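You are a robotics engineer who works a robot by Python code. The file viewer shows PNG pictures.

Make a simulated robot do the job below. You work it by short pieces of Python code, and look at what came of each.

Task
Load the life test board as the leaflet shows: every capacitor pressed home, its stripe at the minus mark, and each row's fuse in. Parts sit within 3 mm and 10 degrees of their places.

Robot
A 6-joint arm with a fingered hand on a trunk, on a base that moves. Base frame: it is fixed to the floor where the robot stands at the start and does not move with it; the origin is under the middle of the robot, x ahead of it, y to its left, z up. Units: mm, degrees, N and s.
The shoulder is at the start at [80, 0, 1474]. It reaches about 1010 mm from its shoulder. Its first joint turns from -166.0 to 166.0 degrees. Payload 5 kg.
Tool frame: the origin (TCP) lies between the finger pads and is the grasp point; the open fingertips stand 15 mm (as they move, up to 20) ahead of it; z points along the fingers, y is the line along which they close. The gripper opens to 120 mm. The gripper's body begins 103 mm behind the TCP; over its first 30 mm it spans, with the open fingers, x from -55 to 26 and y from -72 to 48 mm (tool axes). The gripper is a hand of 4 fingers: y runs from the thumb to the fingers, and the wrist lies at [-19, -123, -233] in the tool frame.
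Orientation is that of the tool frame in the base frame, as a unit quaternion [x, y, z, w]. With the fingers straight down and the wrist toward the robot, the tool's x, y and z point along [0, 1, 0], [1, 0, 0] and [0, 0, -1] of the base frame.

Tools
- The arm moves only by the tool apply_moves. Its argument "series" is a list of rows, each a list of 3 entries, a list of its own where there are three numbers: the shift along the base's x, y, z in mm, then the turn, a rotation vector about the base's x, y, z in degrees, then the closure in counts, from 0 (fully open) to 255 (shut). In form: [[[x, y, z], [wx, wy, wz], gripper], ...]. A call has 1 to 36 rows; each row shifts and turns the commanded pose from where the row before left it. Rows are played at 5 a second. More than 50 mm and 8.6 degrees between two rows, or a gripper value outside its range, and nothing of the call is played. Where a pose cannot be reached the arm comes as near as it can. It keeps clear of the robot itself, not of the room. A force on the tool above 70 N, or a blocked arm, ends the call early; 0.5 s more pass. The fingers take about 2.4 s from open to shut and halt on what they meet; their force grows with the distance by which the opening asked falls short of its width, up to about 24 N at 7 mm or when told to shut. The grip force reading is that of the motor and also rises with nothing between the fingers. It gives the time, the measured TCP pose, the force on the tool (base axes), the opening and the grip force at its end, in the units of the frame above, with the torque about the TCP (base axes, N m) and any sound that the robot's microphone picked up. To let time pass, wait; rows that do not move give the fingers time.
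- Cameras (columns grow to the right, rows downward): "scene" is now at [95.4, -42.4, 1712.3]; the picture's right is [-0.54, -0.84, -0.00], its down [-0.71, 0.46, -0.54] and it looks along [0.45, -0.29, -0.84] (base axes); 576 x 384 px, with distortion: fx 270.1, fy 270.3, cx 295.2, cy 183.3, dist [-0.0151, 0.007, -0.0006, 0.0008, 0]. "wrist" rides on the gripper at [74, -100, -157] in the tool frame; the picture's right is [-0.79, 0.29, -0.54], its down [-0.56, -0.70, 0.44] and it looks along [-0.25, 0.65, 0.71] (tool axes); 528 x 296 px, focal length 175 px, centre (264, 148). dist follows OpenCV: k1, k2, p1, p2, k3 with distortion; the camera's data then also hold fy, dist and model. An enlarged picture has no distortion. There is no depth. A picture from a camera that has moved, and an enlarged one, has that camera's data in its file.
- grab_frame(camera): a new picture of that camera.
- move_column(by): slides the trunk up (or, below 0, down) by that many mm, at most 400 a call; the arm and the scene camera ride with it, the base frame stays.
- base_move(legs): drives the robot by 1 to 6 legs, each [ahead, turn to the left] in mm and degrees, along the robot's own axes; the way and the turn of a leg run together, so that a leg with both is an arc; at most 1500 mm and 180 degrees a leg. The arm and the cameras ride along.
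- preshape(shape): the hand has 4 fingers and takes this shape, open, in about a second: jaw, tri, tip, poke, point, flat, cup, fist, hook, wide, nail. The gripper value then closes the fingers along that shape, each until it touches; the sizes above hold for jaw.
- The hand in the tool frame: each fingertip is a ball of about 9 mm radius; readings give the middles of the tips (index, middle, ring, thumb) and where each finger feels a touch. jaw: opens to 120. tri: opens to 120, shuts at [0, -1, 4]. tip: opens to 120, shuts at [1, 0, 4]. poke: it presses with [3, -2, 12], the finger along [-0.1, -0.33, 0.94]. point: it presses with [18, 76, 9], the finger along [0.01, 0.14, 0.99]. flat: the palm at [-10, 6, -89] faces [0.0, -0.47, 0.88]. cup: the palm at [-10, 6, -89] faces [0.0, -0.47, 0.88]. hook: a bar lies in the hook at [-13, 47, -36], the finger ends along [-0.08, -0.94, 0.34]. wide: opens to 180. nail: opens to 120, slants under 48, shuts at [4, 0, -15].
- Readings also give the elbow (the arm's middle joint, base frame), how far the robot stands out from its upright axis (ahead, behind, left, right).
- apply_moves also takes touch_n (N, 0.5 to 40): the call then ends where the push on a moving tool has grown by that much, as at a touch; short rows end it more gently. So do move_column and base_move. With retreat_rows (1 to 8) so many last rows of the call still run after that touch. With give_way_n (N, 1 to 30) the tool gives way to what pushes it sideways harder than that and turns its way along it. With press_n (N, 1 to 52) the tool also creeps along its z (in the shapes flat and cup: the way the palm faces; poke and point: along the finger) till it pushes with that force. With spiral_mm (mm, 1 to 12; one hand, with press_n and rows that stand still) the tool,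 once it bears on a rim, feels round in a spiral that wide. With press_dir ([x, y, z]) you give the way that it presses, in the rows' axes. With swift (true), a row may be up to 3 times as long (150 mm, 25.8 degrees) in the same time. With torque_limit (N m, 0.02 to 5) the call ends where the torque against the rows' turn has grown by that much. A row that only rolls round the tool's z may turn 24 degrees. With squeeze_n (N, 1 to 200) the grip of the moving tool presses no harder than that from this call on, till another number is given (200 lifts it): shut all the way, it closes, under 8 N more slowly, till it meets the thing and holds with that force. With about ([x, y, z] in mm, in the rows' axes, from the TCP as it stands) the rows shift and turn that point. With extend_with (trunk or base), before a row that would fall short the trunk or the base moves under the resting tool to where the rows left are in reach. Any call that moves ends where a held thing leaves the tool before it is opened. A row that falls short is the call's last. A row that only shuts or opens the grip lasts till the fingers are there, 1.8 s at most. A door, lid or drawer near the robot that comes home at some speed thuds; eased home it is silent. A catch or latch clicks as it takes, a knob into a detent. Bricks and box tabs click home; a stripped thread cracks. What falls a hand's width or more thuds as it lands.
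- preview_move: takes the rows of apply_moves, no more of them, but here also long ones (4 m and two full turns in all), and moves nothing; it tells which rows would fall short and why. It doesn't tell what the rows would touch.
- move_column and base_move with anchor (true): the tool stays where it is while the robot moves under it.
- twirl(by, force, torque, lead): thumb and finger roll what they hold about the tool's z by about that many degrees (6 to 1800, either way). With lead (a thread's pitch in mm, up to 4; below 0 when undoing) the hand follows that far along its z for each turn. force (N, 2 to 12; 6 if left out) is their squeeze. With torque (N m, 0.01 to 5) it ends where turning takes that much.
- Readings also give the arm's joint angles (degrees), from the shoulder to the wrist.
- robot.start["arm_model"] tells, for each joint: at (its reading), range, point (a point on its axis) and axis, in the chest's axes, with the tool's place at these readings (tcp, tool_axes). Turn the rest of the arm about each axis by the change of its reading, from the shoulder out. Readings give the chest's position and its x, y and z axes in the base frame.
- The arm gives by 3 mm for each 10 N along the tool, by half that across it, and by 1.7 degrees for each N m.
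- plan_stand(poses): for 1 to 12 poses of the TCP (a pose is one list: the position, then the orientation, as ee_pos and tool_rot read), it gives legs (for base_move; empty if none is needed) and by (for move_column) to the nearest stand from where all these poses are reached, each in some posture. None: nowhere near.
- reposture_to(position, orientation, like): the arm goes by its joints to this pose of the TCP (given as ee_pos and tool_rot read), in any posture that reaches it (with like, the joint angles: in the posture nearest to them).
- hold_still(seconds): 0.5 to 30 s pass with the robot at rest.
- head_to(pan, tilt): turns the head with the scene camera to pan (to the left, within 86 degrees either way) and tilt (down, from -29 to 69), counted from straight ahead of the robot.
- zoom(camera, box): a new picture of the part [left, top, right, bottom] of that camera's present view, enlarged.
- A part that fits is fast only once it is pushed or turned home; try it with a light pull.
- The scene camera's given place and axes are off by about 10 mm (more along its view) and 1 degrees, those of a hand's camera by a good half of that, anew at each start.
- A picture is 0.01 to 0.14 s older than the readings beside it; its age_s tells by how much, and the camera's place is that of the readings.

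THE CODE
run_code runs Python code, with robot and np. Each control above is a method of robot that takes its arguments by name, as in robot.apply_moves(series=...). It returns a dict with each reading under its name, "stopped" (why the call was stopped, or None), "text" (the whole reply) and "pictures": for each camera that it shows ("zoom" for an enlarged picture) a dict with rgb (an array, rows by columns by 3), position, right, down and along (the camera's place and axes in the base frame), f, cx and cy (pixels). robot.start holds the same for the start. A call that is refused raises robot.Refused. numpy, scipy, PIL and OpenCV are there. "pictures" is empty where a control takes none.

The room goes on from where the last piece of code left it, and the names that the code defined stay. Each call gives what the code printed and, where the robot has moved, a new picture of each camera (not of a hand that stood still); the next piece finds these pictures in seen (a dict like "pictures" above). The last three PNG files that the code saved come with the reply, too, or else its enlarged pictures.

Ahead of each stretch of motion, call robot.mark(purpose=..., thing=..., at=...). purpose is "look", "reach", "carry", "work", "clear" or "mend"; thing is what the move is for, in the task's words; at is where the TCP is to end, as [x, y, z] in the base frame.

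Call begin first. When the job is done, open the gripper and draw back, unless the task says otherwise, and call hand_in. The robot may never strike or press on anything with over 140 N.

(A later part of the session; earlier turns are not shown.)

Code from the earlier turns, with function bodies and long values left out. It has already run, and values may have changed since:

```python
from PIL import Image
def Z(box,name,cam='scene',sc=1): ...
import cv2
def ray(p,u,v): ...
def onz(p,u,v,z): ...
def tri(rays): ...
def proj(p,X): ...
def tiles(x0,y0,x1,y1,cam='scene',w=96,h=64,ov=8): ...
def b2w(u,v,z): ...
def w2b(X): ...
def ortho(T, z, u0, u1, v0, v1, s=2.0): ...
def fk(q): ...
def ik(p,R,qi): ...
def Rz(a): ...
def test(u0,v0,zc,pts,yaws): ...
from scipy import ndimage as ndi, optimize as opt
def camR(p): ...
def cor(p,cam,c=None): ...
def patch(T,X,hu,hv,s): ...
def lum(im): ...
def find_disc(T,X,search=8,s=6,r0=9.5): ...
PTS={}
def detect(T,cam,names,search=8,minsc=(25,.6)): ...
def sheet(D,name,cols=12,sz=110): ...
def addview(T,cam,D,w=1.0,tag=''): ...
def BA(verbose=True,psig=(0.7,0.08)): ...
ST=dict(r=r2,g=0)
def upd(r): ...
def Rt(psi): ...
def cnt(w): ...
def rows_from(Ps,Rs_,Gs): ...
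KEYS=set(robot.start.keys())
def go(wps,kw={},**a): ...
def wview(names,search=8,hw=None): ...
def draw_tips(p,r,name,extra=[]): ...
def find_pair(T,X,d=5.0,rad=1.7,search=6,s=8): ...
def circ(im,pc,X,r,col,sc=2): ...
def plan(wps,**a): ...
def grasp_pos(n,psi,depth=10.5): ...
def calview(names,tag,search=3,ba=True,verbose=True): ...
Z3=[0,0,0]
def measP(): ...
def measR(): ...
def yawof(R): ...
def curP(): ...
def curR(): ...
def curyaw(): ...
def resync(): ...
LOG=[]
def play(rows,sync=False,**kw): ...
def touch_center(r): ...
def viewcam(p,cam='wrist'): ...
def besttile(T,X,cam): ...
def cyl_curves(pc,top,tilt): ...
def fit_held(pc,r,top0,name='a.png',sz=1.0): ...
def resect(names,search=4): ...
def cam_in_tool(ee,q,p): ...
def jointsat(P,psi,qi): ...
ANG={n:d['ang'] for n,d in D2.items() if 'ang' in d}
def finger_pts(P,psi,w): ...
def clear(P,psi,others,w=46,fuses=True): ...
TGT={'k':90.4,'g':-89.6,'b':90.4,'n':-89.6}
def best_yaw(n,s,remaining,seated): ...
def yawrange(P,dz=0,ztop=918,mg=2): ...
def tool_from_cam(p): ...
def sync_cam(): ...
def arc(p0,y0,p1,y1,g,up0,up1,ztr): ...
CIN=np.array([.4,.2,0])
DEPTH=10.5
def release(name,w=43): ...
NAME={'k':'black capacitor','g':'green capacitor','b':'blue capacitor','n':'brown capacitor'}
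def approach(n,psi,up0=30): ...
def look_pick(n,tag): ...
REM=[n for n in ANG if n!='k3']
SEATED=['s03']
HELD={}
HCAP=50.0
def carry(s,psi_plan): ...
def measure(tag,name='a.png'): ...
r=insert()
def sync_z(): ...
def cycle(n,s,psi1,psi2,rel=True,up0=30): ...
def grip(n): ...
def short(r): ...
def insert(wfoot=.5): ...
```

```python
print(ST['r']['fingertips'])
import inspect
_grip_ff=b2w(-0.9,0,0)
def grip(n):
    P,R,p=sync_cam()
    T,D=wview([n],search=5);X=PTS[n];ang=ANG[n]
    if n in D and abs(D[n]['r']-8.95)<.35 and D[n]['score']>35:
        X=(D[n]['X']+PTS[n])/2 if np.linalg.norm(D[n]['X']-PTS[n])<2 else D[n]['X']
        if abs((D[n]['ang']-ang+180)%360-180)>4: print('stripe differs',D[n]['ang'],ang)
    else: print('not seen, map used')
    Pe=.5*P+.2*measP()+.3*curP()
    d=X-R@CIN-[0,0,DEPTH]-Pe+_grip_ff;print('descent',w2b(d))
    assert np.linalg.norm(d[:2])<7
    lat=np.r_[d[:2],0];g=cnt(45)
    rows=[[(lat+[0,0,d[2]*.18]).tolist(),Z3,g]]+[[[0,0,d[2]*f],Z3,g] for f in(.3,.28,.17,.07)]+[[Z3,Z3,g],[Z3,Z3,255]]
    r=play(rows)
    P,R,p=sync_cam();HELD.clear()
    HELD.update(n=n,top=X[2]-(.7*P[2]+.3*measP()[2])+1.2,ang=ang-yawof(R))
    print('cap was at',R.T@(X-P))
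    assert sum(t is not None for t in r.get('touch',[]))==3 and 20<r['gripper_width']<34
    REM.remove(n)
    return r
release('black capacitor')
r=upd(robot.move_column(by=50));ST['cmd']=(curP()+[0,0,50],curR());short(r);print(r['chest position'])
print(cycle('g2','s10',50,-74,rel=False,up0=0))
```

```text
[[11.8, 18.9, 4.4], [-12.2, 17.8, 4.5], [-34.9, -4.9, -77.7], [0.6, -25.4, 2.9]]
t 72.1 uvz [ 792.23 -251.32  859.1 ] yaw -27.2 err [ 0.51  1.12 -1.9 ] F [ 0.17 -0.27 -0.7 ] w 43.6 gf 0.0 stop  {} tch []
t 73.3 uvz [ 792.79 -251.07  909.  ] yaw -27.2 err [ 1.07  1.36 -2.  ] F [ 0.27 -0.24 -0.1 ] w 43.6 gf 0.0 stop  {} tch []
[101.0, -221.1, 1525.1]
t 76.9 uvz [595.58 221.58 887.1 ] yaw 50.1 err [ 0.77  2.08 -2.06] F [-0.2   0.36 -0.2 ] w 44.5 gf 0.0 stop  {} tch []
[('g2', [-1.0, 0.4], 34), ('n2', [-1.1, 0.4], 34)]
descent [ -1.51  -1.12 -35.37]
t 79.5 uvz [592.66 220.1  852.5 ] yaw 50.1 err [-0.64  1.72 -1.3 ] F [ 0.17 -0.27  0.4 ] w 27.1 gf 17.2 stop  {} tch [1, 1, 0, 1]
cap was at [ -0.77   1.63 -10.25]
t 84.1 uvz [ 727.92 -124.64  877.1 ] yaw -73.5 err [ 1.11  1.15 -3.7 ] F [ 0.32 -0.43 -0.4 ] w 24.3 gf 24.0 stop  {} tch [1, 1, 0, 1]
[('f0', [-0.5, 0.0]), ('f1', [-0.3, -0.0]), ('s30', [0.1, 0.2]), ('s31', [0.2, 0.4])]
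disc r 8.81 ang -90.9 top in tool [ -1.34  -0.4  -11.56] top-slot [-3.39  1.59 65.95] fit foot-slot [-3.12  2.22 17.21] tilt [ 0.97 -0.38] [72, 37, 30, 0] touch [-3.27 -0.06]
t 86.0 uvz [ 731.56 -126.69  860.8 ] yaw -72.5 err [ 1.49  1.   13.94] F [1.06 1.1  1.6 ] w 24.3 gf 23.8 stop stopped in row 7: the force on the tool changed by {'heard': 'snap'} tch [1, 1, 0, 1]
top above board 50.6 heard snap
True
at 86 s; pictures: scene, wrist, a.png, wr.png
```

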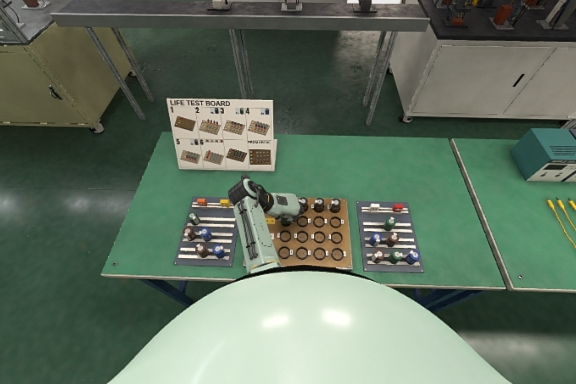

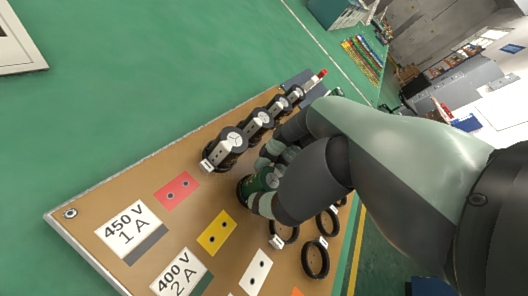

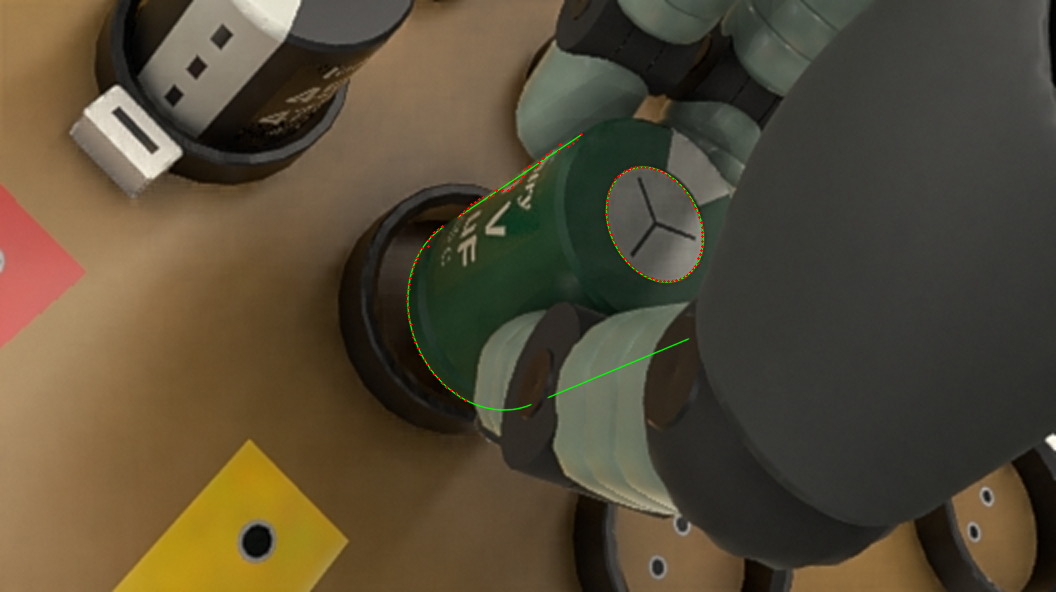

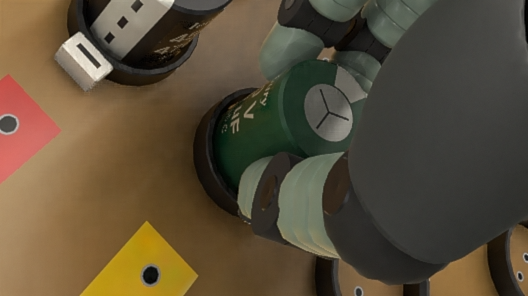

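```python
_grip_ff=b2w(-0.4,0,0)
def release(name,w=43):
    robot.mark(purpose='clear',thing=name,at=(curP()+[0,0,35]).tolist())
    r=play([[Z3,Z3,cnt(w)]])
    P,R,p=sync_cam();ST['cmd']=(.35*P+.35*measP()+.3*curP(),curR())
    return r
print(cycle('g1','s12',35,73.8))
```

```text
t 87.5 uvz [ 730.2  -126.63  861.7 ] yaw -72.4 err [0.14 1.06 0.9 ] F [ 0.39 -0.31  0.4 ] w 43.7 gf 0.2 stop  {} tch []
t 91.6 uvz [720.02 219.9  887.7 ] yaw 35.2 err [ 1.27 -0.54 -0.94] F [0.12 0.34 0.8 ] w 45.2 gf 0.1 stop  {} tch []
[('g1', [0.4, -1.3], -129), ('n1', [0.3, -1.3], 172)]
descent [ -0.51  -0.14 -35.8 ]
t 94.2 uvz [720.02 219.9  852.2 ] yaw 35.2 err [ 1.78 -0.4  -0.64] F [-0.29 -0.49  0.6 ] w 26.2 gf 16.8 stop  {} tch [1, 1, 0, 1]
cap was at [-1.18 -0.28 -9.19]
t 98.2 uvz [ 730.34 -252.15  880.5 ] yaw 74.3 err [ 1.6  -0.33 -1.2 ] F [-0.04 -0.63 -0.2 ] w 25.3 gf 23.9 stop  {} tch [1, 1, 0, 1]
[('f0', [-0.1, 1.9]), ('s11', [-0.1, 1.2]), ('s13', [0.1, 0.6]), ('s20', [-0.6, 1.2]), ('s21', [-0.5, 1.0]), ('s22', [-0.3, 0.7]), ('s23', [-0.2, 0.5]), ('f2', [-0.8, 1.5]), ('s30', [-0.8, 1.1]), ('s31', [-0.7, 0.8]), ('s32', [-0.5, 0.5]), ('s33', [-0.3, 0.3]), ('f3', [-0.9, 1.3])]
disc r 8.70 ang -88.9 top in tool [ -0.35  -0.13 -11.02] top-slot [ 0.7  -1.39 68.68] fit foot-slot [-0.34 -1.56 19.85] tilt [-0.19  1.48] [63, 40, 30, 0] touch [-1.8   0.99]
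t 100.2 uvz [ 727.29 -250.36  862.9 ] yaw 74.1 err [-1.27 -0.01 17.88] F [-0.1  -0.03  2.4 ] w 24.9 gf 23.9 stop stopped in row 7: the force on the tool changed by {'heard': 'snap'} tch [1, 1, 0, 1]
top above board 49.7 heard snap
True
at 100 s; pictures: scene, wrist, a.png, wr.png
```

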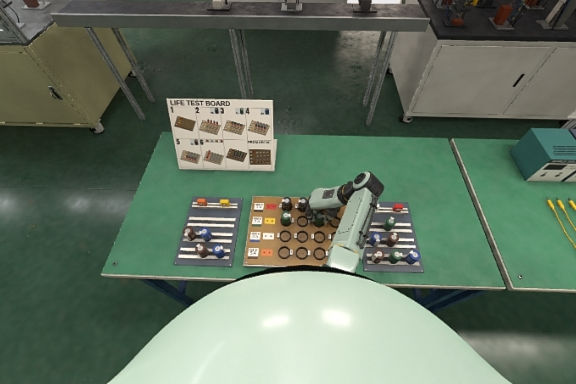

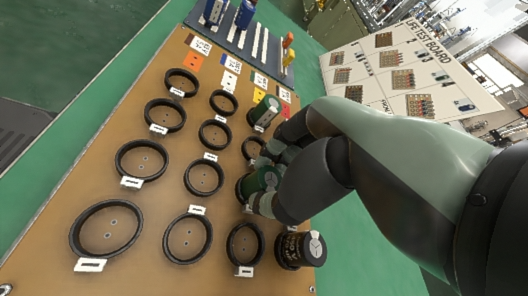

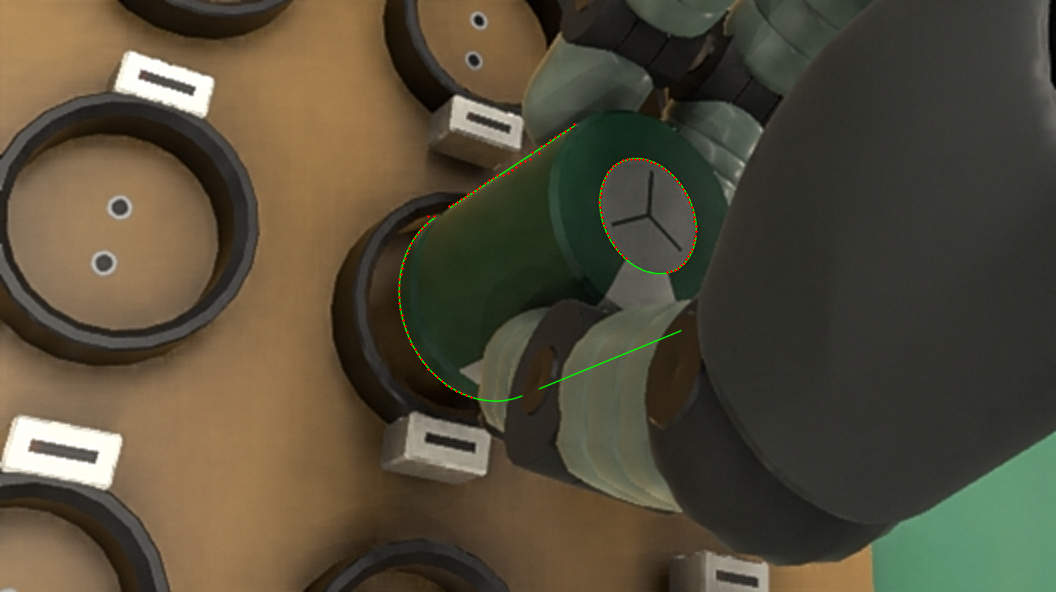

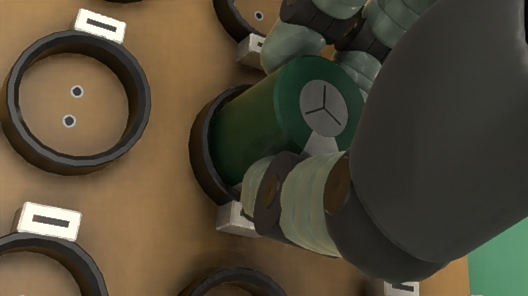

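```python
print(cycle('g4','s11',45,47.1))
```

```text
t 101.6 uvz [ 727.43 -249.29  862.  ] yaw 73.9 err [-1.14  1.06 -0.9 ] F [ 0.49 -0.7  -0.4 ] w 44.1 gf 0.0 stop  {} tch []
t 104.4 uvz [ 600.19 -511.42  887.2 ] yaw 45.3 err [ 0.64 -0.18 -1.91] F [ 0.12 -0.07  0.3 ] w 45.3 gf 0.1 stop  {} tch []
numpy/lib/_function_base_impl.py:3065: RuntimeWarning: invalid value encountered in divide
  c /= stddev[:, None]
[('n4', [-0.1, 0.9], 112), ('g4', [-0.1, 0.8], -91), ('b4', [-0.0, 0.6], 51), ('f1', [-1.0, 1.4]), ('s33', [-0.6, 0.5])]
descent [ -0.45   0.58 -35.33]
t 107.0 uvz [ 598.3  -510.88  853.7 ] yaw 45.4 err [-0.8  -0.22 -0.08] F [-0.8 -0.1 -0.3] w 28.9 gf 12.4 stop  {} tch [1, 1, 0, 1]
cap was at [-0.15  1.39 -9.05]
t 110.3 uvz [ 726.99 -192.05  881.  ] yaw 47.5 err [-0.73 -2.23 -1.44] F [-0.19 -0.46 -0.2 ] w 24.6 gf 22.5 stop  {} tch [1, 1, 0, 1]
[('f0', [3.0, 1.6]), ('f1', [2.4, 1.5]), ('s20', [1.9, 0.7]), ('s21', [1.9, 0.3]), ('s22', [1.9, -0.0]), ('f2', [1.8, 1.3]), ('s30', [1.4, 0.7]), ('s31', [1.5, 0.3]), ('f3', [1.4, 1.1])]
disc r 8.66 ang -90.1 top in tool [  1.23  -2.23 -10.64] top-slot [-3.01 -3.47 69.22] fit foot-slot [-2.36 -3.35 18.36] tilt [-0.18  1.5 ] [65, 41, 29, 0] touch [-1.22  0.03]
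t 112.1 uvz [ 728.81 -187.96  862.6 ] yaw 48.7 err [-1.58 -1.55 17.39] F [-1.5 -0.6 -2.8] w 25.0 gf 23.8 stop stopped in row 7: the force on the tool changed by {'heard': 'snap'} tch [1, 1, 0, 1]
top above board 49.2 heard snap
True
at 112 s; pictures: scene, wrist, a.png, wr.png
```

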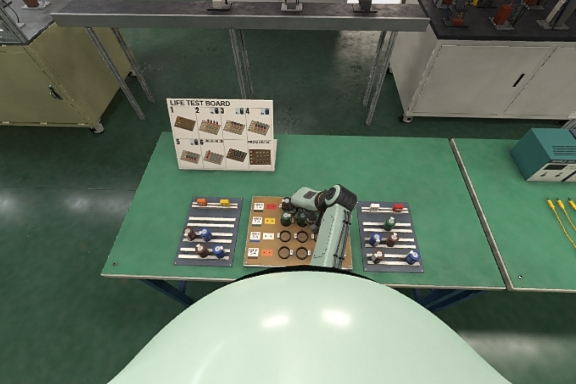

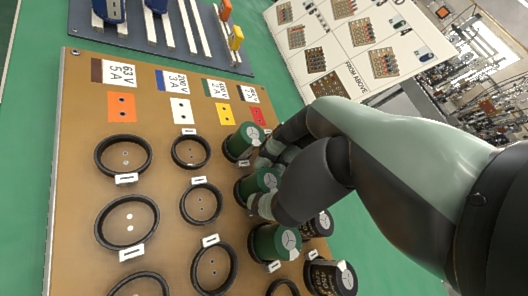

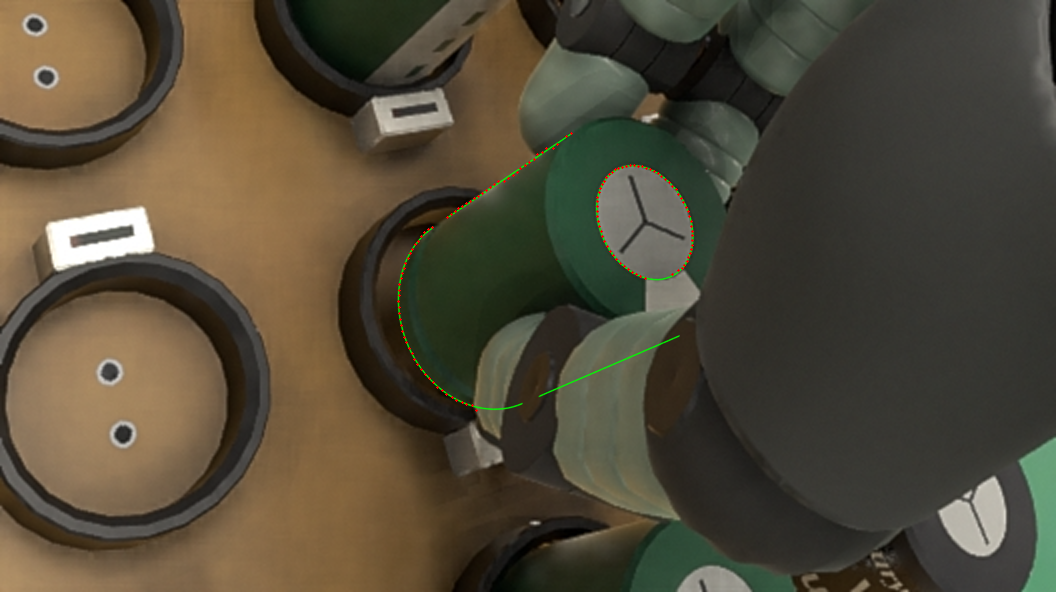

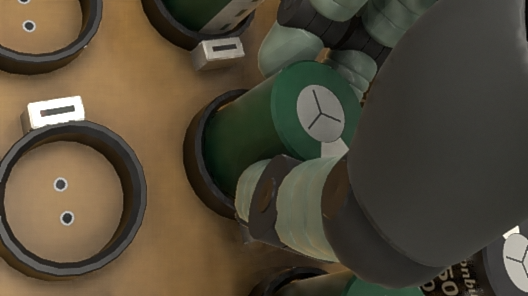

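```python
import time,warnings
warnings.filterwarnings('ignore')
def settle():
    a=robot.grab_frame(camera='wrist')['pictures']['wrist']['position']
    for i in range(4):
        b=robot.grab_frame(camera='wrist')['pictures']['wrist']['position']
        if np.linalg.norm(a-b)<.05: break
        a=b
    return i
def cycle(n,s,psi1,psi2,rel=True,up0=30):
    if rel: release(NAME[HELD['n'][0]])
    approach(n,psi1,up0=up0);print('settle',settle())
    look_pick(n,'P'+n)
    grip(n)
    carry(s,psi2);print('settle',settle())
    measure('H'+s)
    ok=insert()
    Z([205,150,305,230],'wr.png',cam='wrist',sc=1)
    return ok
print(cycle('g3','s13',-55,-118))
```

```text
t 113.6 uvz [ 730.99 -187.6   865.2 ] yaw 48.5 err [ 0.6  -1.19  2.6 ] F [ 0.75  0.3  -1.1 ] w 42.4 gf 0.1 stop  {} tch []
t 117.7 uvz [ 723.18 -510.7   889.3 ] yaw -54.5 err [ 0.25 -0.69 -0.16] F [ 0.69 -0.65 -0.6 ] w 45.6 gf 0.0 stop  {} tch []
settle 0
[('g3', [-0.1, 0.9], -27), ('n3', [-0.1, 1.1], 0), ('b4', [0.1, 1.2], 47)]
descent [ -0.44   0.74 -36.14]
t 120.3 uvz [ 721.75 -509.94  852.9 ] yaw -54.5 err [-0.75 -0.67 -0.42] F [-1.07  0.55  0.2 ] w 27.4 gf 17.2 stop  {} tch [1, 1, 0, 1]
cap was at [  1.78   1.89 -10.06]
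t 123.6 uvz [ 728.81 -311.34  882.7 ] yaw -117.1 err [0.05 0.04 1.06] F [ 0.98 -0.57 -0.2 ] w 26.4 gf 16.6 stop  {} tch [1, 1, 0, 1]
settle 0
[('s22', [1.1, 0.4]), ('s32', [1.4, 0.5])]
disc r 8.78 ang -88.2 top in tool [  2.38   1.64 -11.61] top-slot [ 0.67 -0.95 70.45] fit foot-slot [ 0.74 -1.13 21.14] tilt [ 0.24 -0.75] [71, 39, 30, 0] touch [1.92 2.07]
t 125.5 uvz [ 727.76 -310.07  863.3 ] yaw -118.7 err [-0.3   0.27 20.11] F [1.01 0.88 2.6 ] w 26.2 gf 24.4 stop stopped in row 7: the force on the tool changed by {'heard': 'snap'} tch [1, 1, 0, 1]
top above board 50.5 heard snap
True
at 125 s; pictures: scene, wrist, a.png, wr.png
```

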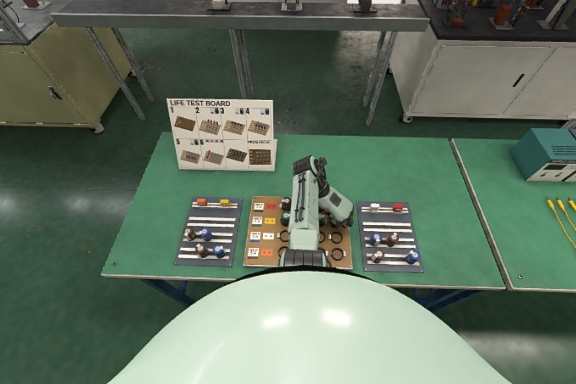

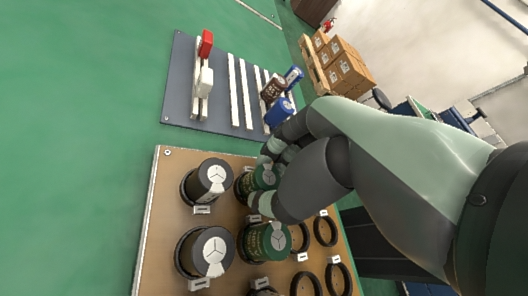

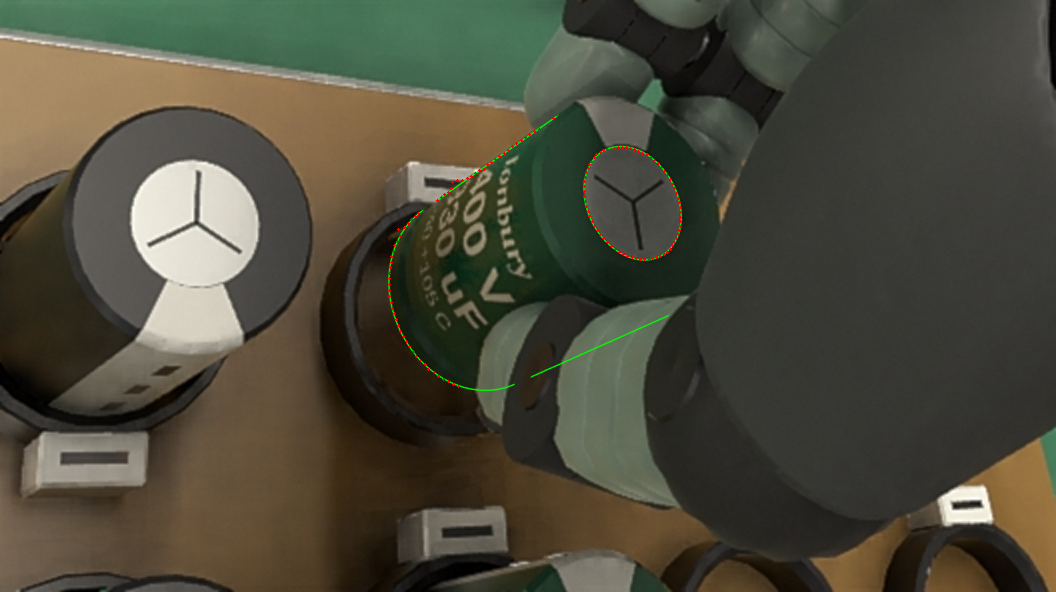

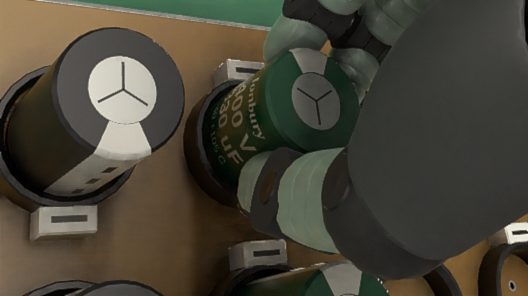

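```python
def scene_check(names,search=5):
    base=robot.grab_frame(camera='scene')['pictures']['scene'];pc=cor(base,'scene');D={}
    for n,X in names.items():
        c=proj(pc,X);x0=int(np.clip(c[0]-48,0,480));y0=int(np.clip(c[1]-32,0,320))
        p=robot.zoom(camera='scene',box=[x0,y0,x0+96,y0+64])['pictures']['zoom']
        d=find_disc([cor(p,'scene')],X,search=search);D[n]=d
        print(n,np.round(w2b(d['X']-X)[:2],1),'r %.2f ang %.1f wid %.0f sc %.0f'%(d['r'],d['ang'],d['wid'],d['score']),'map',round(ANG.get(n,0)))
    return D
Dc=scene_check({n:PTS[n] for n in REM});sheet(Dc,'sh.png',cols=8,sz=150)
```

```text
n1 [-0.6  0.3] r 8.92 ang 171.3 wid 49 sc 92 map 171
b1 [-0.4  0.2] r 8.89 ang 111.4 wid 48 sc 99 map 111
n2 [-0.4  0.1] r 8.89 ang 43.7 wid 47 sc 106 map 43
b2 [-0.5  0.2] r 8.93 ang -68.7 wid 49 sc 105 map -69
b3 [-0.4 -0.2] r 8.96 ang -171.2 wid 50 sc 97 map -172
n3 [-0.5 -0. ] r 8.90 ang -25.3 wid 47 sc 105 map -26
n4 [-0.3 -0.2] r 8.93 ang 113.1 wid 49 sc 114 map 113
b4 [-0.6 -0.2] r 8.92 ang 46.0 wid 49 sc 104 map 45
at 125 s; pictures: sh.png
```

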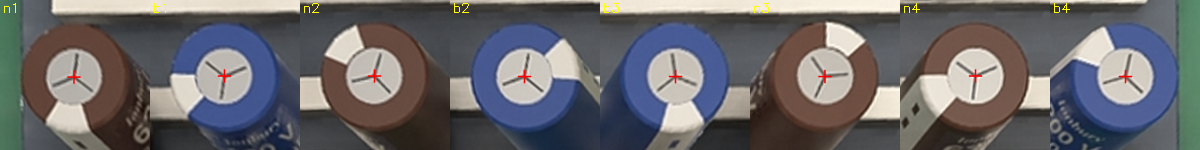

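```python
print(cycle('b2','s20',-52,107.3))
```

```text
t 127.0 uvz [ 728.21 -309.43  862.3 ] yaw -118.7 err [ 0.16  0.91 -1.  ] F [ 0.51  0.44 -0.9 ] w 43.8 gf 0.1 stop  {} tch []
t 130.4 uvz [593.83 100.53 890.2 ] yaw -51.6 err [-0.99  0.92  0.57] F [-0.53 -0.76  0.4 ] w 45.0 gf 0.0 stop  {} tch []
settle 0
[('n1', [-1.2, 0.1], 172), ('b1', [-1.0, 0.4], 112), ('n2', [-0.5, 0.1], 43), ('b2', [-0.4, 0.3], -70), ('f0', [0.1, 1.4]), ('f1', [0.3, 1.2])]
descent [ -0.04   0.25 -35.98]
t 132.9 uvz [594.71 100.35 853.4 ] yaw -51.6 err [-0.08  0.48 -0.25] F [ 0.02  0.32 -0.4 ] w 27.6 gf 17.4 stop  {} tch [1, 1, 0, 1]
cap was at [ 0.63  0.53 -9.66]
t 138.5 uvz [ 667.16 -129.    879.7 ] yaw 108.0 err [ 0.56 -1.34 -2.18] F [-1.19 -0.21 -1.  ] w 24.0 gf 24.2 stop  {} tch [1, 1, 0, 1]
settle 0
[('s21', [-0.4, -0.4]), ('s30', [-0.2, -0.6]), ('s31', [-0.2, -0.4]), ('s32', [-0.2, -0.2]), ('f3', [-0.1, -0.8])]
disc r 8.90 ang 94.5 top in tool [ -0.01  -0.32 -11.17] top-slot [ 1.02 -1.31 66.8 ] fit foot-slot [ 1.85 -1.74 18.17] tilt [-0.66 -0.94] [72, 39, 30, 0] touch [0.19 0.25]
t 140.4 uvz [ 665.24 -125.98  862.8 ] yaw 104.1 err [ 0.08  0.15 15.72] F [ 1.88 -1.68  2.1 ] w 24.6 gf 23.8 stop stopped in row 7: the force on the tool changed by {'heard': 'snap'} tch [1, 1, 0, 1]
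top above board 50.1 heard snap
True
at 140 s; pictures: scene, wrist, a.png, wr.png
```

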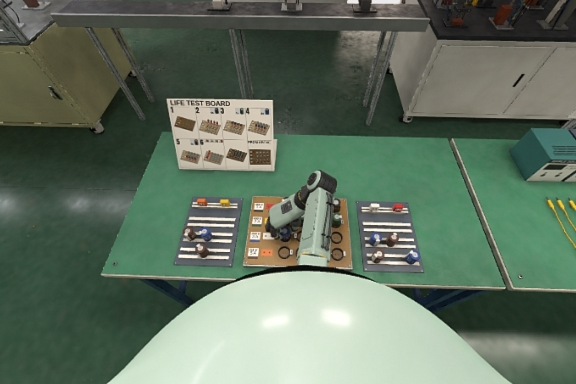

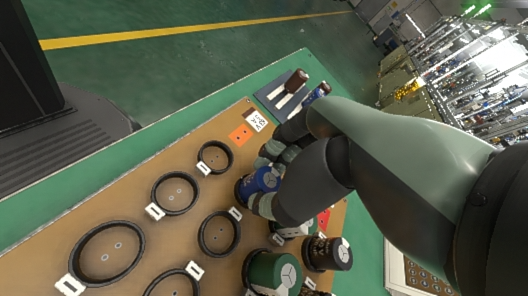

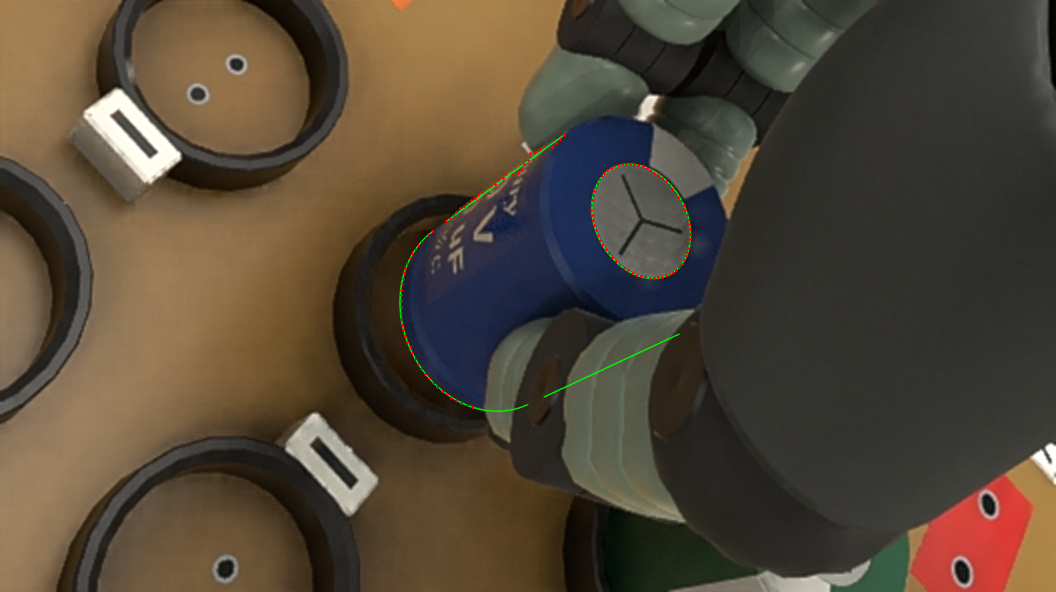

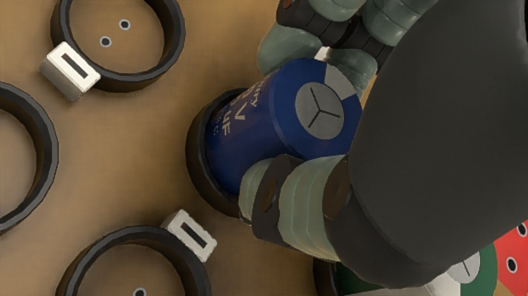

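```python
print(cycle('b3','s21',40,-58))
```

```text
t 141.9 uvz [ 664.92 -125.96  860.8 ] yaw 104.1 err [-0.24  0.17 -2.  ] F [-0.53 -0.76  0.6 ] w 43.3 gf 0.1 stop  {} tch []
t 145.0 uvz [ 659.79 -452.19  889.9 ] yaw 40.5 err [-1.39 -1.54  0.38] F [ 0.74 -0.84 -1.1 ] w 44.5 gf 0.1 stop  {} tch []
settle 0
[('b3', [-1.3, -1.0], -172), ('n3', [-1.2, -1.1], -26), ('n4', [-1.0, -1.1], 113), ('f1', [-2.2, -5.1]), ('s22', [-1.5, -2.7]), ('s23', [-1.4, -2.2]), ('s32', [-1.0, -2.8]), ('s33', [-1.0, -2.2])]
descent [  0.05   0.73 -36.32]
t 147.8 uvz [ 660.3  -449.78  854.2 ] yaw 40.5 err [-0.92  0.13  1.  ] F [-0.24 -0.68  0.2 ] w 26.0 gf 24.5 stop  {} tch [1, 1, 0, 1]
cap was at [ -0.62  -1.02 -11.82]
t 151.9 uvz [ 664.59 -188.57  880.6 ] yaw -57.0 err [-0.49 -0.1   0.18] F [-0.44  0.09 -1.1 ] w 25.0 gf 24.5 stop  {} tch [1, 1, 0, 1]
settle 0
[('f0', [0.3, -0.5]), ('f1', [0.4, -0.5]), ('s31', [0.7, -0.4])]
disc r 8.80 ang 90.5 top in tool [  0.99  -0.9  -12.39] top-slot [-1.37  1.68 68.92] fit foot-slot [-2.22  0.94 18.46] tilt [1.02 0.96] [72, 38, 28, 0] touch [-0.23  1.62]
t 153.8 uvz [ 667.41 -188.66  863.1 ] yaw -57.0 err [ 0.53  1.11 19.61] F [-0.32  0.43  2.3 ] w 25.3 gf 23.8 stop stopped in row 7: the force on the tool changed by {'heard': 'snap'} tch [1, 1, 0, 1]
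top above board 51.6 heard snap
True
at 154 s; pictures: scene, wrist, a.png, wr.png
```

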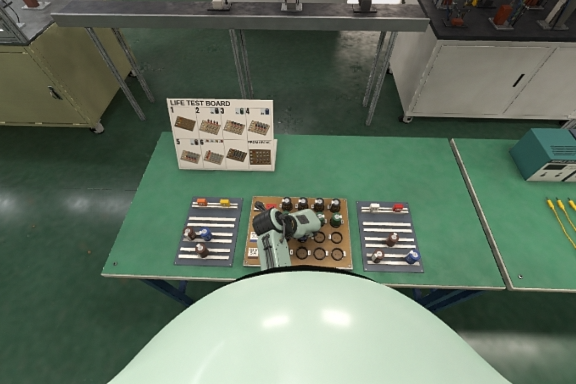

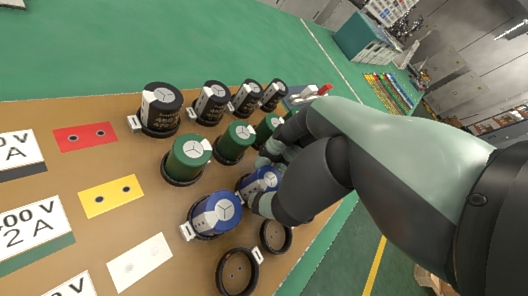

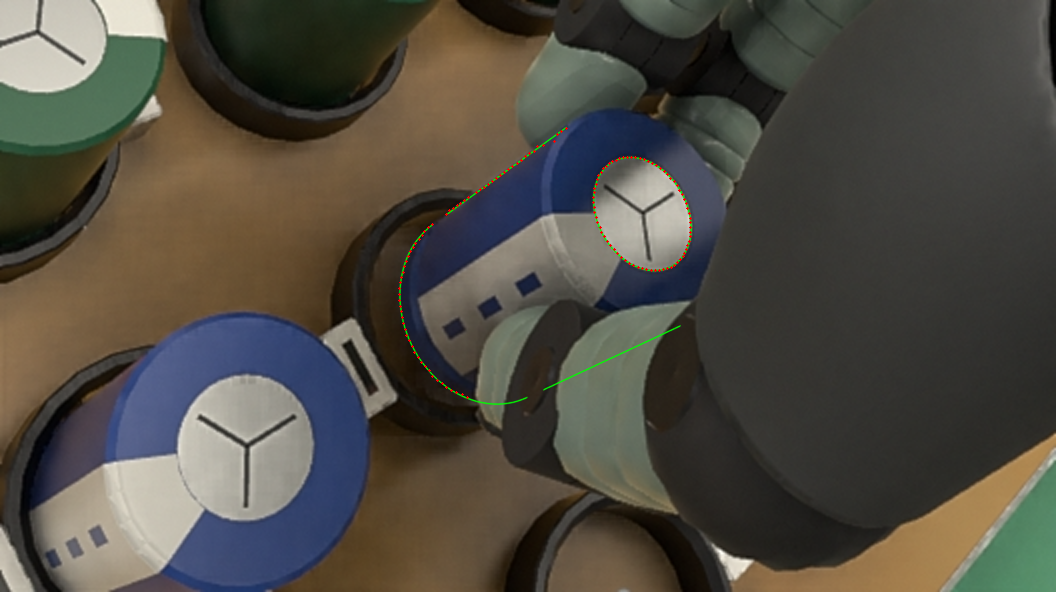

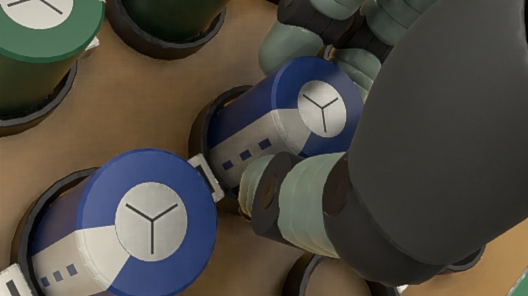

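```python
ok=cycle('b1','s22',-35,-55.6);print(ok)
if ok: print(cycle('b4','s23',0,45))
```

```text
t 155.2 uvz [ 666.25 -188.96  862.5 ] yaw -57.3 err [-0.64  0.81 -0.6 ] F [-0.89 -0.54  0.9 ] w 44.2 gf 0.1 stop  {} tch []
t 158.3 uvz [658.32 160.01 890.2 ] yaw -34.8 err [1.91 0.24 0.82] F [-0.02 -0.32 -0.5 ] w 45.4 gf 0.0 stop  {} tch []
settle 0
[('n1', [-0.3, -3.8], 173), ('b1', [-0.5, -4.1], 112), ('n2', [-0.7, -4.1], 43), ('f3', [-1.0, -4.9])]
descent [ -1.38  -2.59 -36.8 ]
t 160.9 uvz [656.51 157.06 853.  ] yaw -34.8 err [ 1.48 -0.12  0.43] F [-0.48 -0.13  1.6 ] w 27.1 gf 15.5 stop  {} tch [1, 1, 0, 1]
cap was at [ -1.31   1.6  -10.74]
t 164.5 uvz [ 666.01 -249.16  879.7 ] yaw -55.4 err [ 0.55  1.43 -1.35] F [-0.29  0.34 -0.8 ] w 22.8 gf 24.6 stop  {} tch [1, 1, 0, 1]
settle 0
[('s32', [0.3, -0.3])]
disc r 8.91 ang 94.0 top in tool [  4.15  -1.24 -12.09] top-slot [ 1.7   4.12 68.25] fit foot-slot [-0.13  6.63 19.79] tilt [3.01 2.12] [65, 40, 30, 0] touch [ 2.29 -0.62]
t 166.4 uvz [ 664.96 -255.43  863.4 ] yaw -58.5 err [ 0.28  0.54 18.6 ] F [0.81 4.03 1.2 ] w 24.1 gf 23.7 stop stopped in row 7: the force on the tool changed by {'heard': 'snap'} tch [1, 1, 0, 1]
top above board 50.3 heard snap
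True
t 168.3 uvz [ 666.15 -255.23  862.3 ] yaw -58.5 err [ 1.47  0.74 -1.1 ] F [ 0.17 -0.27 -0.2 ] w 43.4 gf 0.1 stop  {} tch []
t 171.2 uvz [ 600.87 -569.94  888.9 ] yaw 0.1 err [ 1.28  1.26 -0.83] F [ 0.49 -0.29 -0.7 ] w 45.2 gf 0.0 stop  {} tch []
settle 0
[('n3', [0.6, -0.3], -25), ('n4', [0.8, -0.4], 112), ('b4', [0.4, -0.2], 46), ('s23', [1.0, -0.9])]
descent [ -0.68  -0.75 -35.7 ]
t 174.1 uvz [ 598.6  -571.15  853.  ] yaw 0.5 err [-0.31  0.8  -1.03] F [ 1.12 -0.33  0.1 ] w 25.0 gf 23.7 stop  {} tch [1, 1, 0, 1]
cap was at [ -1.09   2.36 -10.39]
t 177.1 uvz [ 666.96 -315.47  880.2 ] yaw 45.8 err [ 0.2  -1.26 -0.89] F [ 0.56 -0.16 -0.5 ] w 24.9 gf 23.8 stop  {} tch [1, 1, 0, 1]
settle 0
[('f1', [1.4, 1.2]), ('f2', [1.0, 1.2]), ('s30', [0.7, 0.9]), ('s31', [0.6, 0.5]), ('s32', [0.6, 0.2]), ('s33', [0.6, -0.1]), ('f3', [0.8, 1.2])]
disc r 8.79 ang 92.3 top in tool [  1.51  -1.94 -11.75] top-slot [-3.01 -3.22 69.36] fit foot-slot [-1.84 -2.8  18.9 ] tilt [0.06 0.43] [69, 40, 30, 0] touch [-0.24 -0.44]
t 179.0 uvz [ 667.83 -312.86  862.8 ] yaw 43.9 err [-1.36 -1.67 19.07] F [-0.08 -1.26  1.4 ] w 24.4 gf 24.2 stop stopped in row 7: the force on the tool changed by {'heard': 'snap'} tch [1, 1, 0, 1]
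top above board 51.3 heard snap
True
at 179 s; pictures: scene, wrist, a.png, wr.png
```

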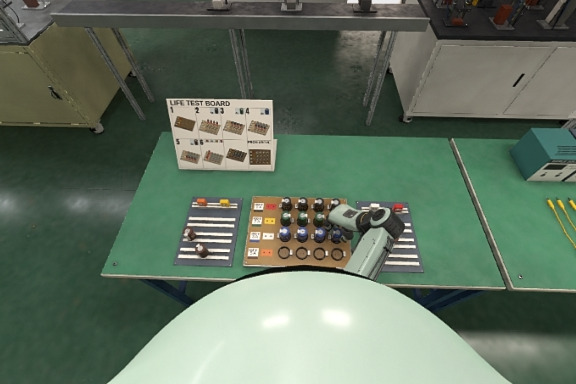

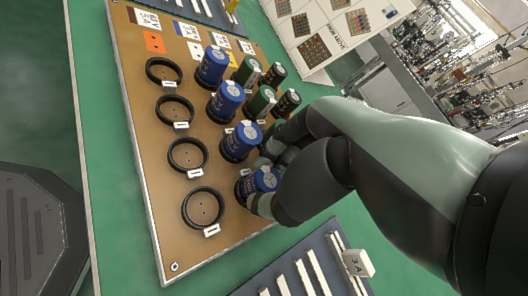

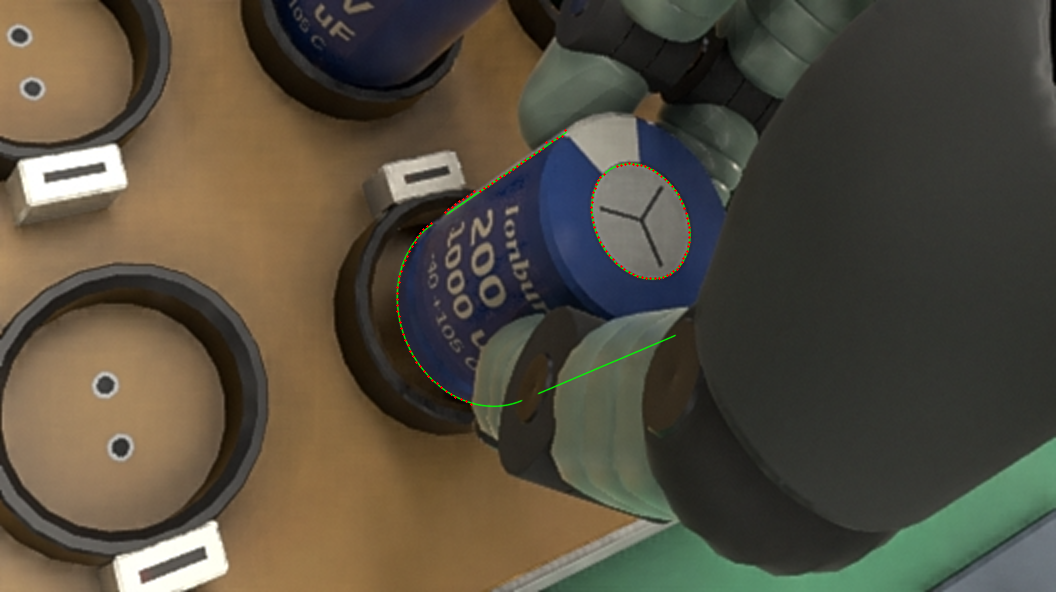

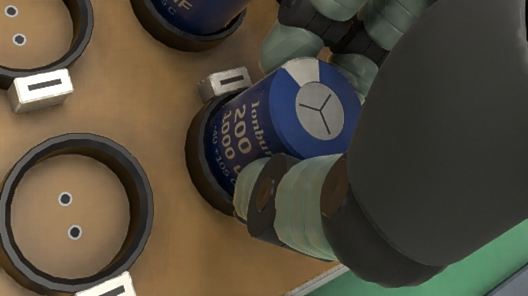

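```python
def go(wps,kw={},still=1,**a):
    rows=plan(wps,**a);rows+=[[Z3,Z3,rows[-1][2]]]*still
    t=robot.preview_move(series=rows[:36])['text']
    if not t.startswith('every row'): raise RuntimeError(t)
    return play(rows,**kw)
ok=cycle('n3','s31',0,-63.8);print(ok)
if ok: print(cycle('n1','s30',-40,59.2))
```

```text
t 180.5 uvz [ 668.04 -310.12  862.2 ] yaw 43.9 err [-1.14  1.07 -0.6 ] F [ 0.09  0.85 -0.1 ] w 43.3 gf 0.0 stop  {} tch []
t 183.1 uvz [ 660.38 -510.01  886.7 ] yaw 0.3 err [-0.8   0.62 -2.85] F [-0.24  0.14  0.2 ] w 45.3 gf 0.0 stop  {} tch []
settle 0
[('n3', [1.1, -1.1], -25), ('n4', [1.0, -1.2], 113)]
descent [  0.04  -0.61 -35.49]
t 185.7 uvz [ 661.36 -510.99  852.9 ] yaw 0.3 err [ 0.14  0.25 -1.17] F [-0.38 -0.93  0.  ] w 27.1 gf 16.6 stop  {} tch [1, 1, 0, 1]
cap was at [ 2.39 -0.32 -9.53]
t 189.0 uvz [ 603.52 -188.97  881.8 ] yaw -63.2 err [ 0.33 -0.    0.44] F [ 0.72  0.4  -1.2 ] w 24.3 gf 18.4 stop  {} tch [1, 1, 0, 1]
settle 0
[('f0', [-0.5, -0.4]), ('f1', [-0.5, -0.4]), ('f2', [-0.5, -0.3]), ('s30', [-0.4, -0.0])]
disc r 8.83 ang -96.5 top in tool [  2.99   0.56 -11.1 ] top-slot [ 1.81  0.91 68.96] fit foot-slot [ 1.61  1.23 20.06] tilt [0.78 0.21] [72, 39, 28, 0] touch [1.84 1.  ]
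t 190.7 uvz [ 602.66 -190.02  867.4 ] yaw -56.6 err [ 1.17  0.01 23.  ] F [ 0.71 -0.74 -2.1 ] w 25.4 gf 24.5 stop stopped in row 6: the force on the tool changed by {} tch [1, 1, 0, 1]
top above board 54.4 heard None
False
at 191 s; pictures: scene, wrist, a.png, wr.png
```

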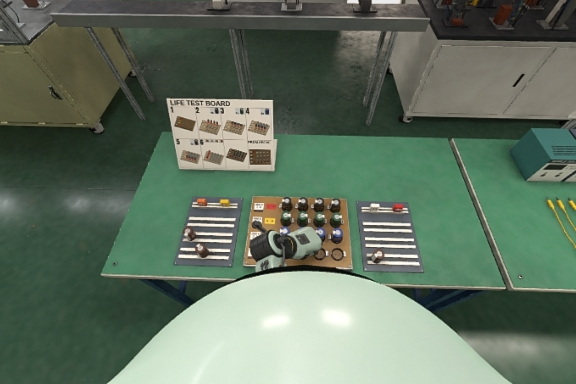

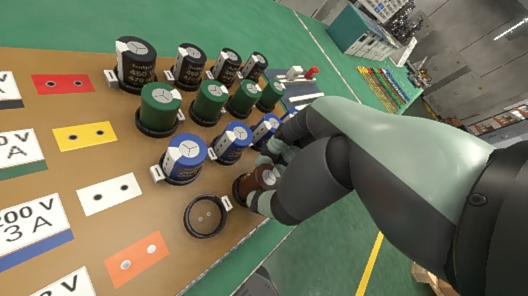

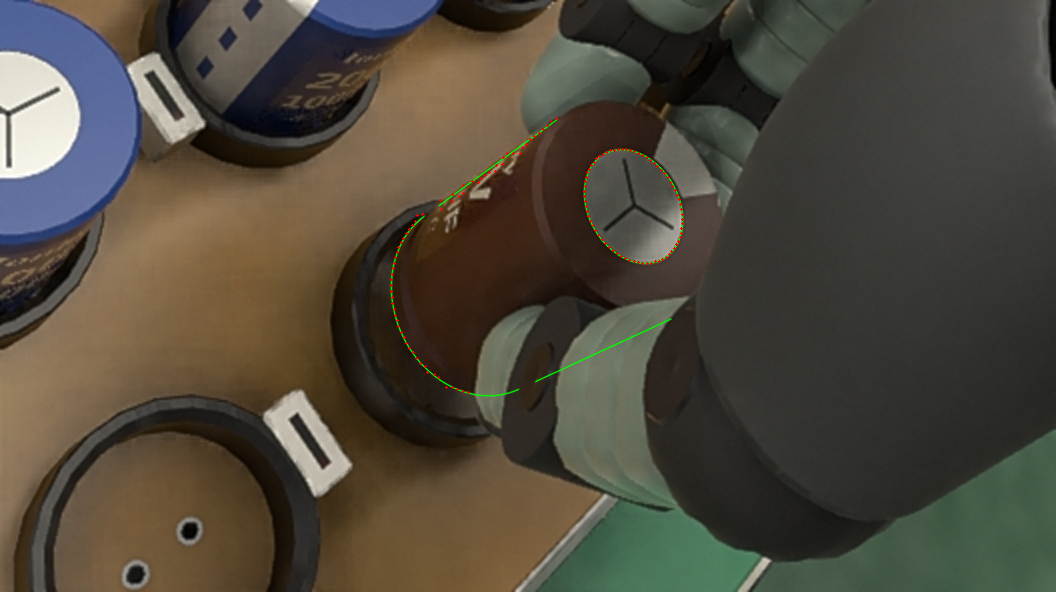

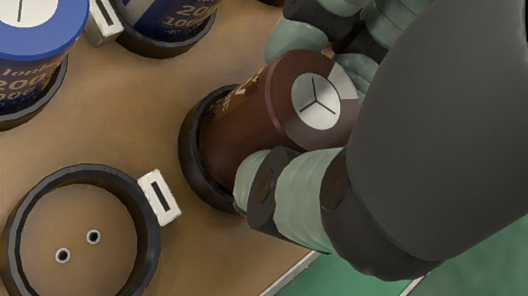

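```python
def polar(im,c,s=6):
    th=np.radians(np.arange(-180,180,.5));rr=np.arange(2,18,.25)
    return np.stack([ndi.map_coordinates(im[...,k].astype(np.float32),[c[1]-rr[:,None]*s*np.cos(th),c[0]-rr[:,None]*s*np.sin(th)],order=1) for k in range(3)],-1),np.degrees(th),rr
def stripe_edges(d):
    Pm,th,rr=polar(d['im'],d['c']);band=Pm[(rr>10.5)&(rr<15)].mean(0)
    F=ndi.gaussian_filter1d(np.log(band+8),2,axis=0,mode='wrap');G=np.gradient(F.min(-1))
    i0=int((d['ang']+180)*2);idx=(i0+np.arange(-75,76))%720
    a=idx[:60][G[idx[:60]].argmax()];b=idx[-60:][G[idx[-60:]].argmin()]
    w=((b-a)%720)/2;mid=(th[a]+w/2+180)%360-180
    # the three vent lines on the disc
    v=Pm[(rr>3)&(rr<6.5)].mean((0,2));v=ndi.gaussian_filter1d(v,15,mode='wrap')-ndi.gaussian_filter1d(v,2,mode='wrap')
    v3=v.reshape(3,240).sum(0);y=th[v3.argmax()]
    return mid,w,(y-mid+60)%120-60,y
print('hover',stripe_edges(HELD['d']))
pf=Z([205,150,305,230],None,cam='wrist');pc=cor(pf,'wrist');P,R=tool_from_cam(pf)
d=find_disc([pc],P+R@np.array([2,1,-HELD['top']]),search=5);print('now',d['ang'],stripe_edges(d),w2b(d['X']-PTS['s31']))
for n,dd in Dc.items(): print(n,round(dd['ang'],1),stripe_edges(dd))
Image.fromarray(np.hstack([cv2.resize(HELD['d']['im'],(578,578)),cv2.resize(d['im'],(578,578))])).save('a.png')
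```

```text
hover (np.float64(-89.5), np.float64(48.0), np.float64(-60.0), np.float64(-149.5))
now -91.44659638658652 (np.float64(-87.5), np.float64(48.0), np.float64(-60.0), np.float64(-147.5)) [ 0.07 -0.17 54.38]
n1 171.3 (np.float64(171.25), np.float64(50.5), np.float64(-59.25), np.float64(-128.0))
b1 111.4 (np.float64(111.5), np.float64(49.0), np.float64(-59.0), np.float64(-67.5))
n2 43.7 (np.float64(43.75), np.float64(48.5), np.float64(-59.75), np.float64(-136.0))
b2 -68.7 (np.float64(-68.5), np.float64(50.0), np.float64(58.5), np.float64(-130.0))
b3 -171.2 (np.float64(-171.25), np.float64(50.5), np.float64(59.25), np.float64(-112.0))
n3 -25.3 (np.float64(-25.25), np.float64(48.5), np.float64(-59.25), np.float64(-84.5))
n4 113.1 (np.float64(112.75), np.float64(50.5), np.float64(-59.25), np.float64(-66.5))
b4 46.0 (np.float64(45.75), np.float64(49.5), np.float64(-59.25), np.float64(-133.5))
at 191 s; pictures: a.png
```

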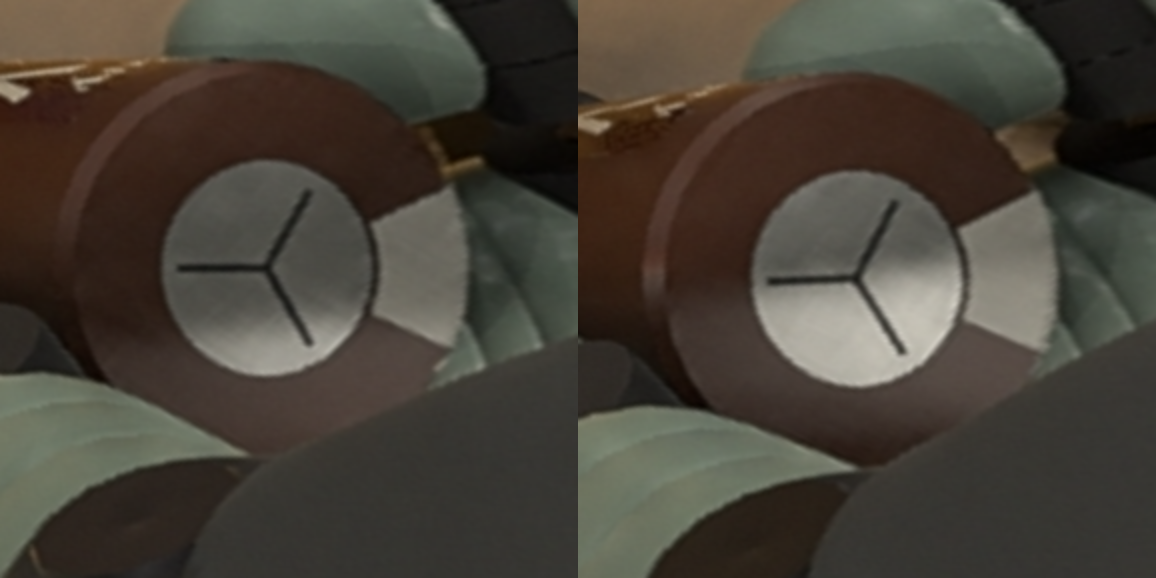

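```python
print(ST['r']['wrist_torque'],ST['r']['fingertips'])
robot.mark(purpose='mend',thing='brown capacitor',at=(curP()-[0,0,4]).tolist())
rows=[[Z3,[0,0,-5.5],255]]+[[[0,0,-3.5],Z3,255]]*5
r=play(rows,touch_n=15)
if r['stopped']: sync_z()
P,R,p=sync_cam();print(P[2]+HELD['top']-PTS['s31'][2],r.get('heard'),r['wrist_torque'])
pf=Z([205,150,305,230],'wr.png',cam='wrist');pc=cor(pf,'wrist')
d=find_disc([pc],P+R@np.array([2,1,-HELD['top']]),search=5);print('now',stripe_edges(d),w2b(d['X']-PTS['s31']))
```

```text
[0.02, 0.0, -0.13] [[11.1, 22.7, 5.0], [-12.1, 19.4, 4.0], [-33.2, -4.8, -78.6], [1.9, -22.6, 3.4]]
t 192.3 uvz [ 601.91 -189.91  862.  ] yaw -61.7 err [ 0.42  0.13 12.1 ] F [-0.51 -0.03  1.  ] w 25.2 gf 24.0 stop stopped in row 6: the force on the tool changed by {'heard': 'snap'} tch [1, 1, 0, 1]
50.3356289622252 snap [-0.04, 0.01, -0.03]
now (np.float64(-88.75), np.float64(47.5), np.float64(59.75), np.float64(-149.0)) [-0.1   0.37 50.35]
at 192 s; pictures: scene, wrist, wr.png
```

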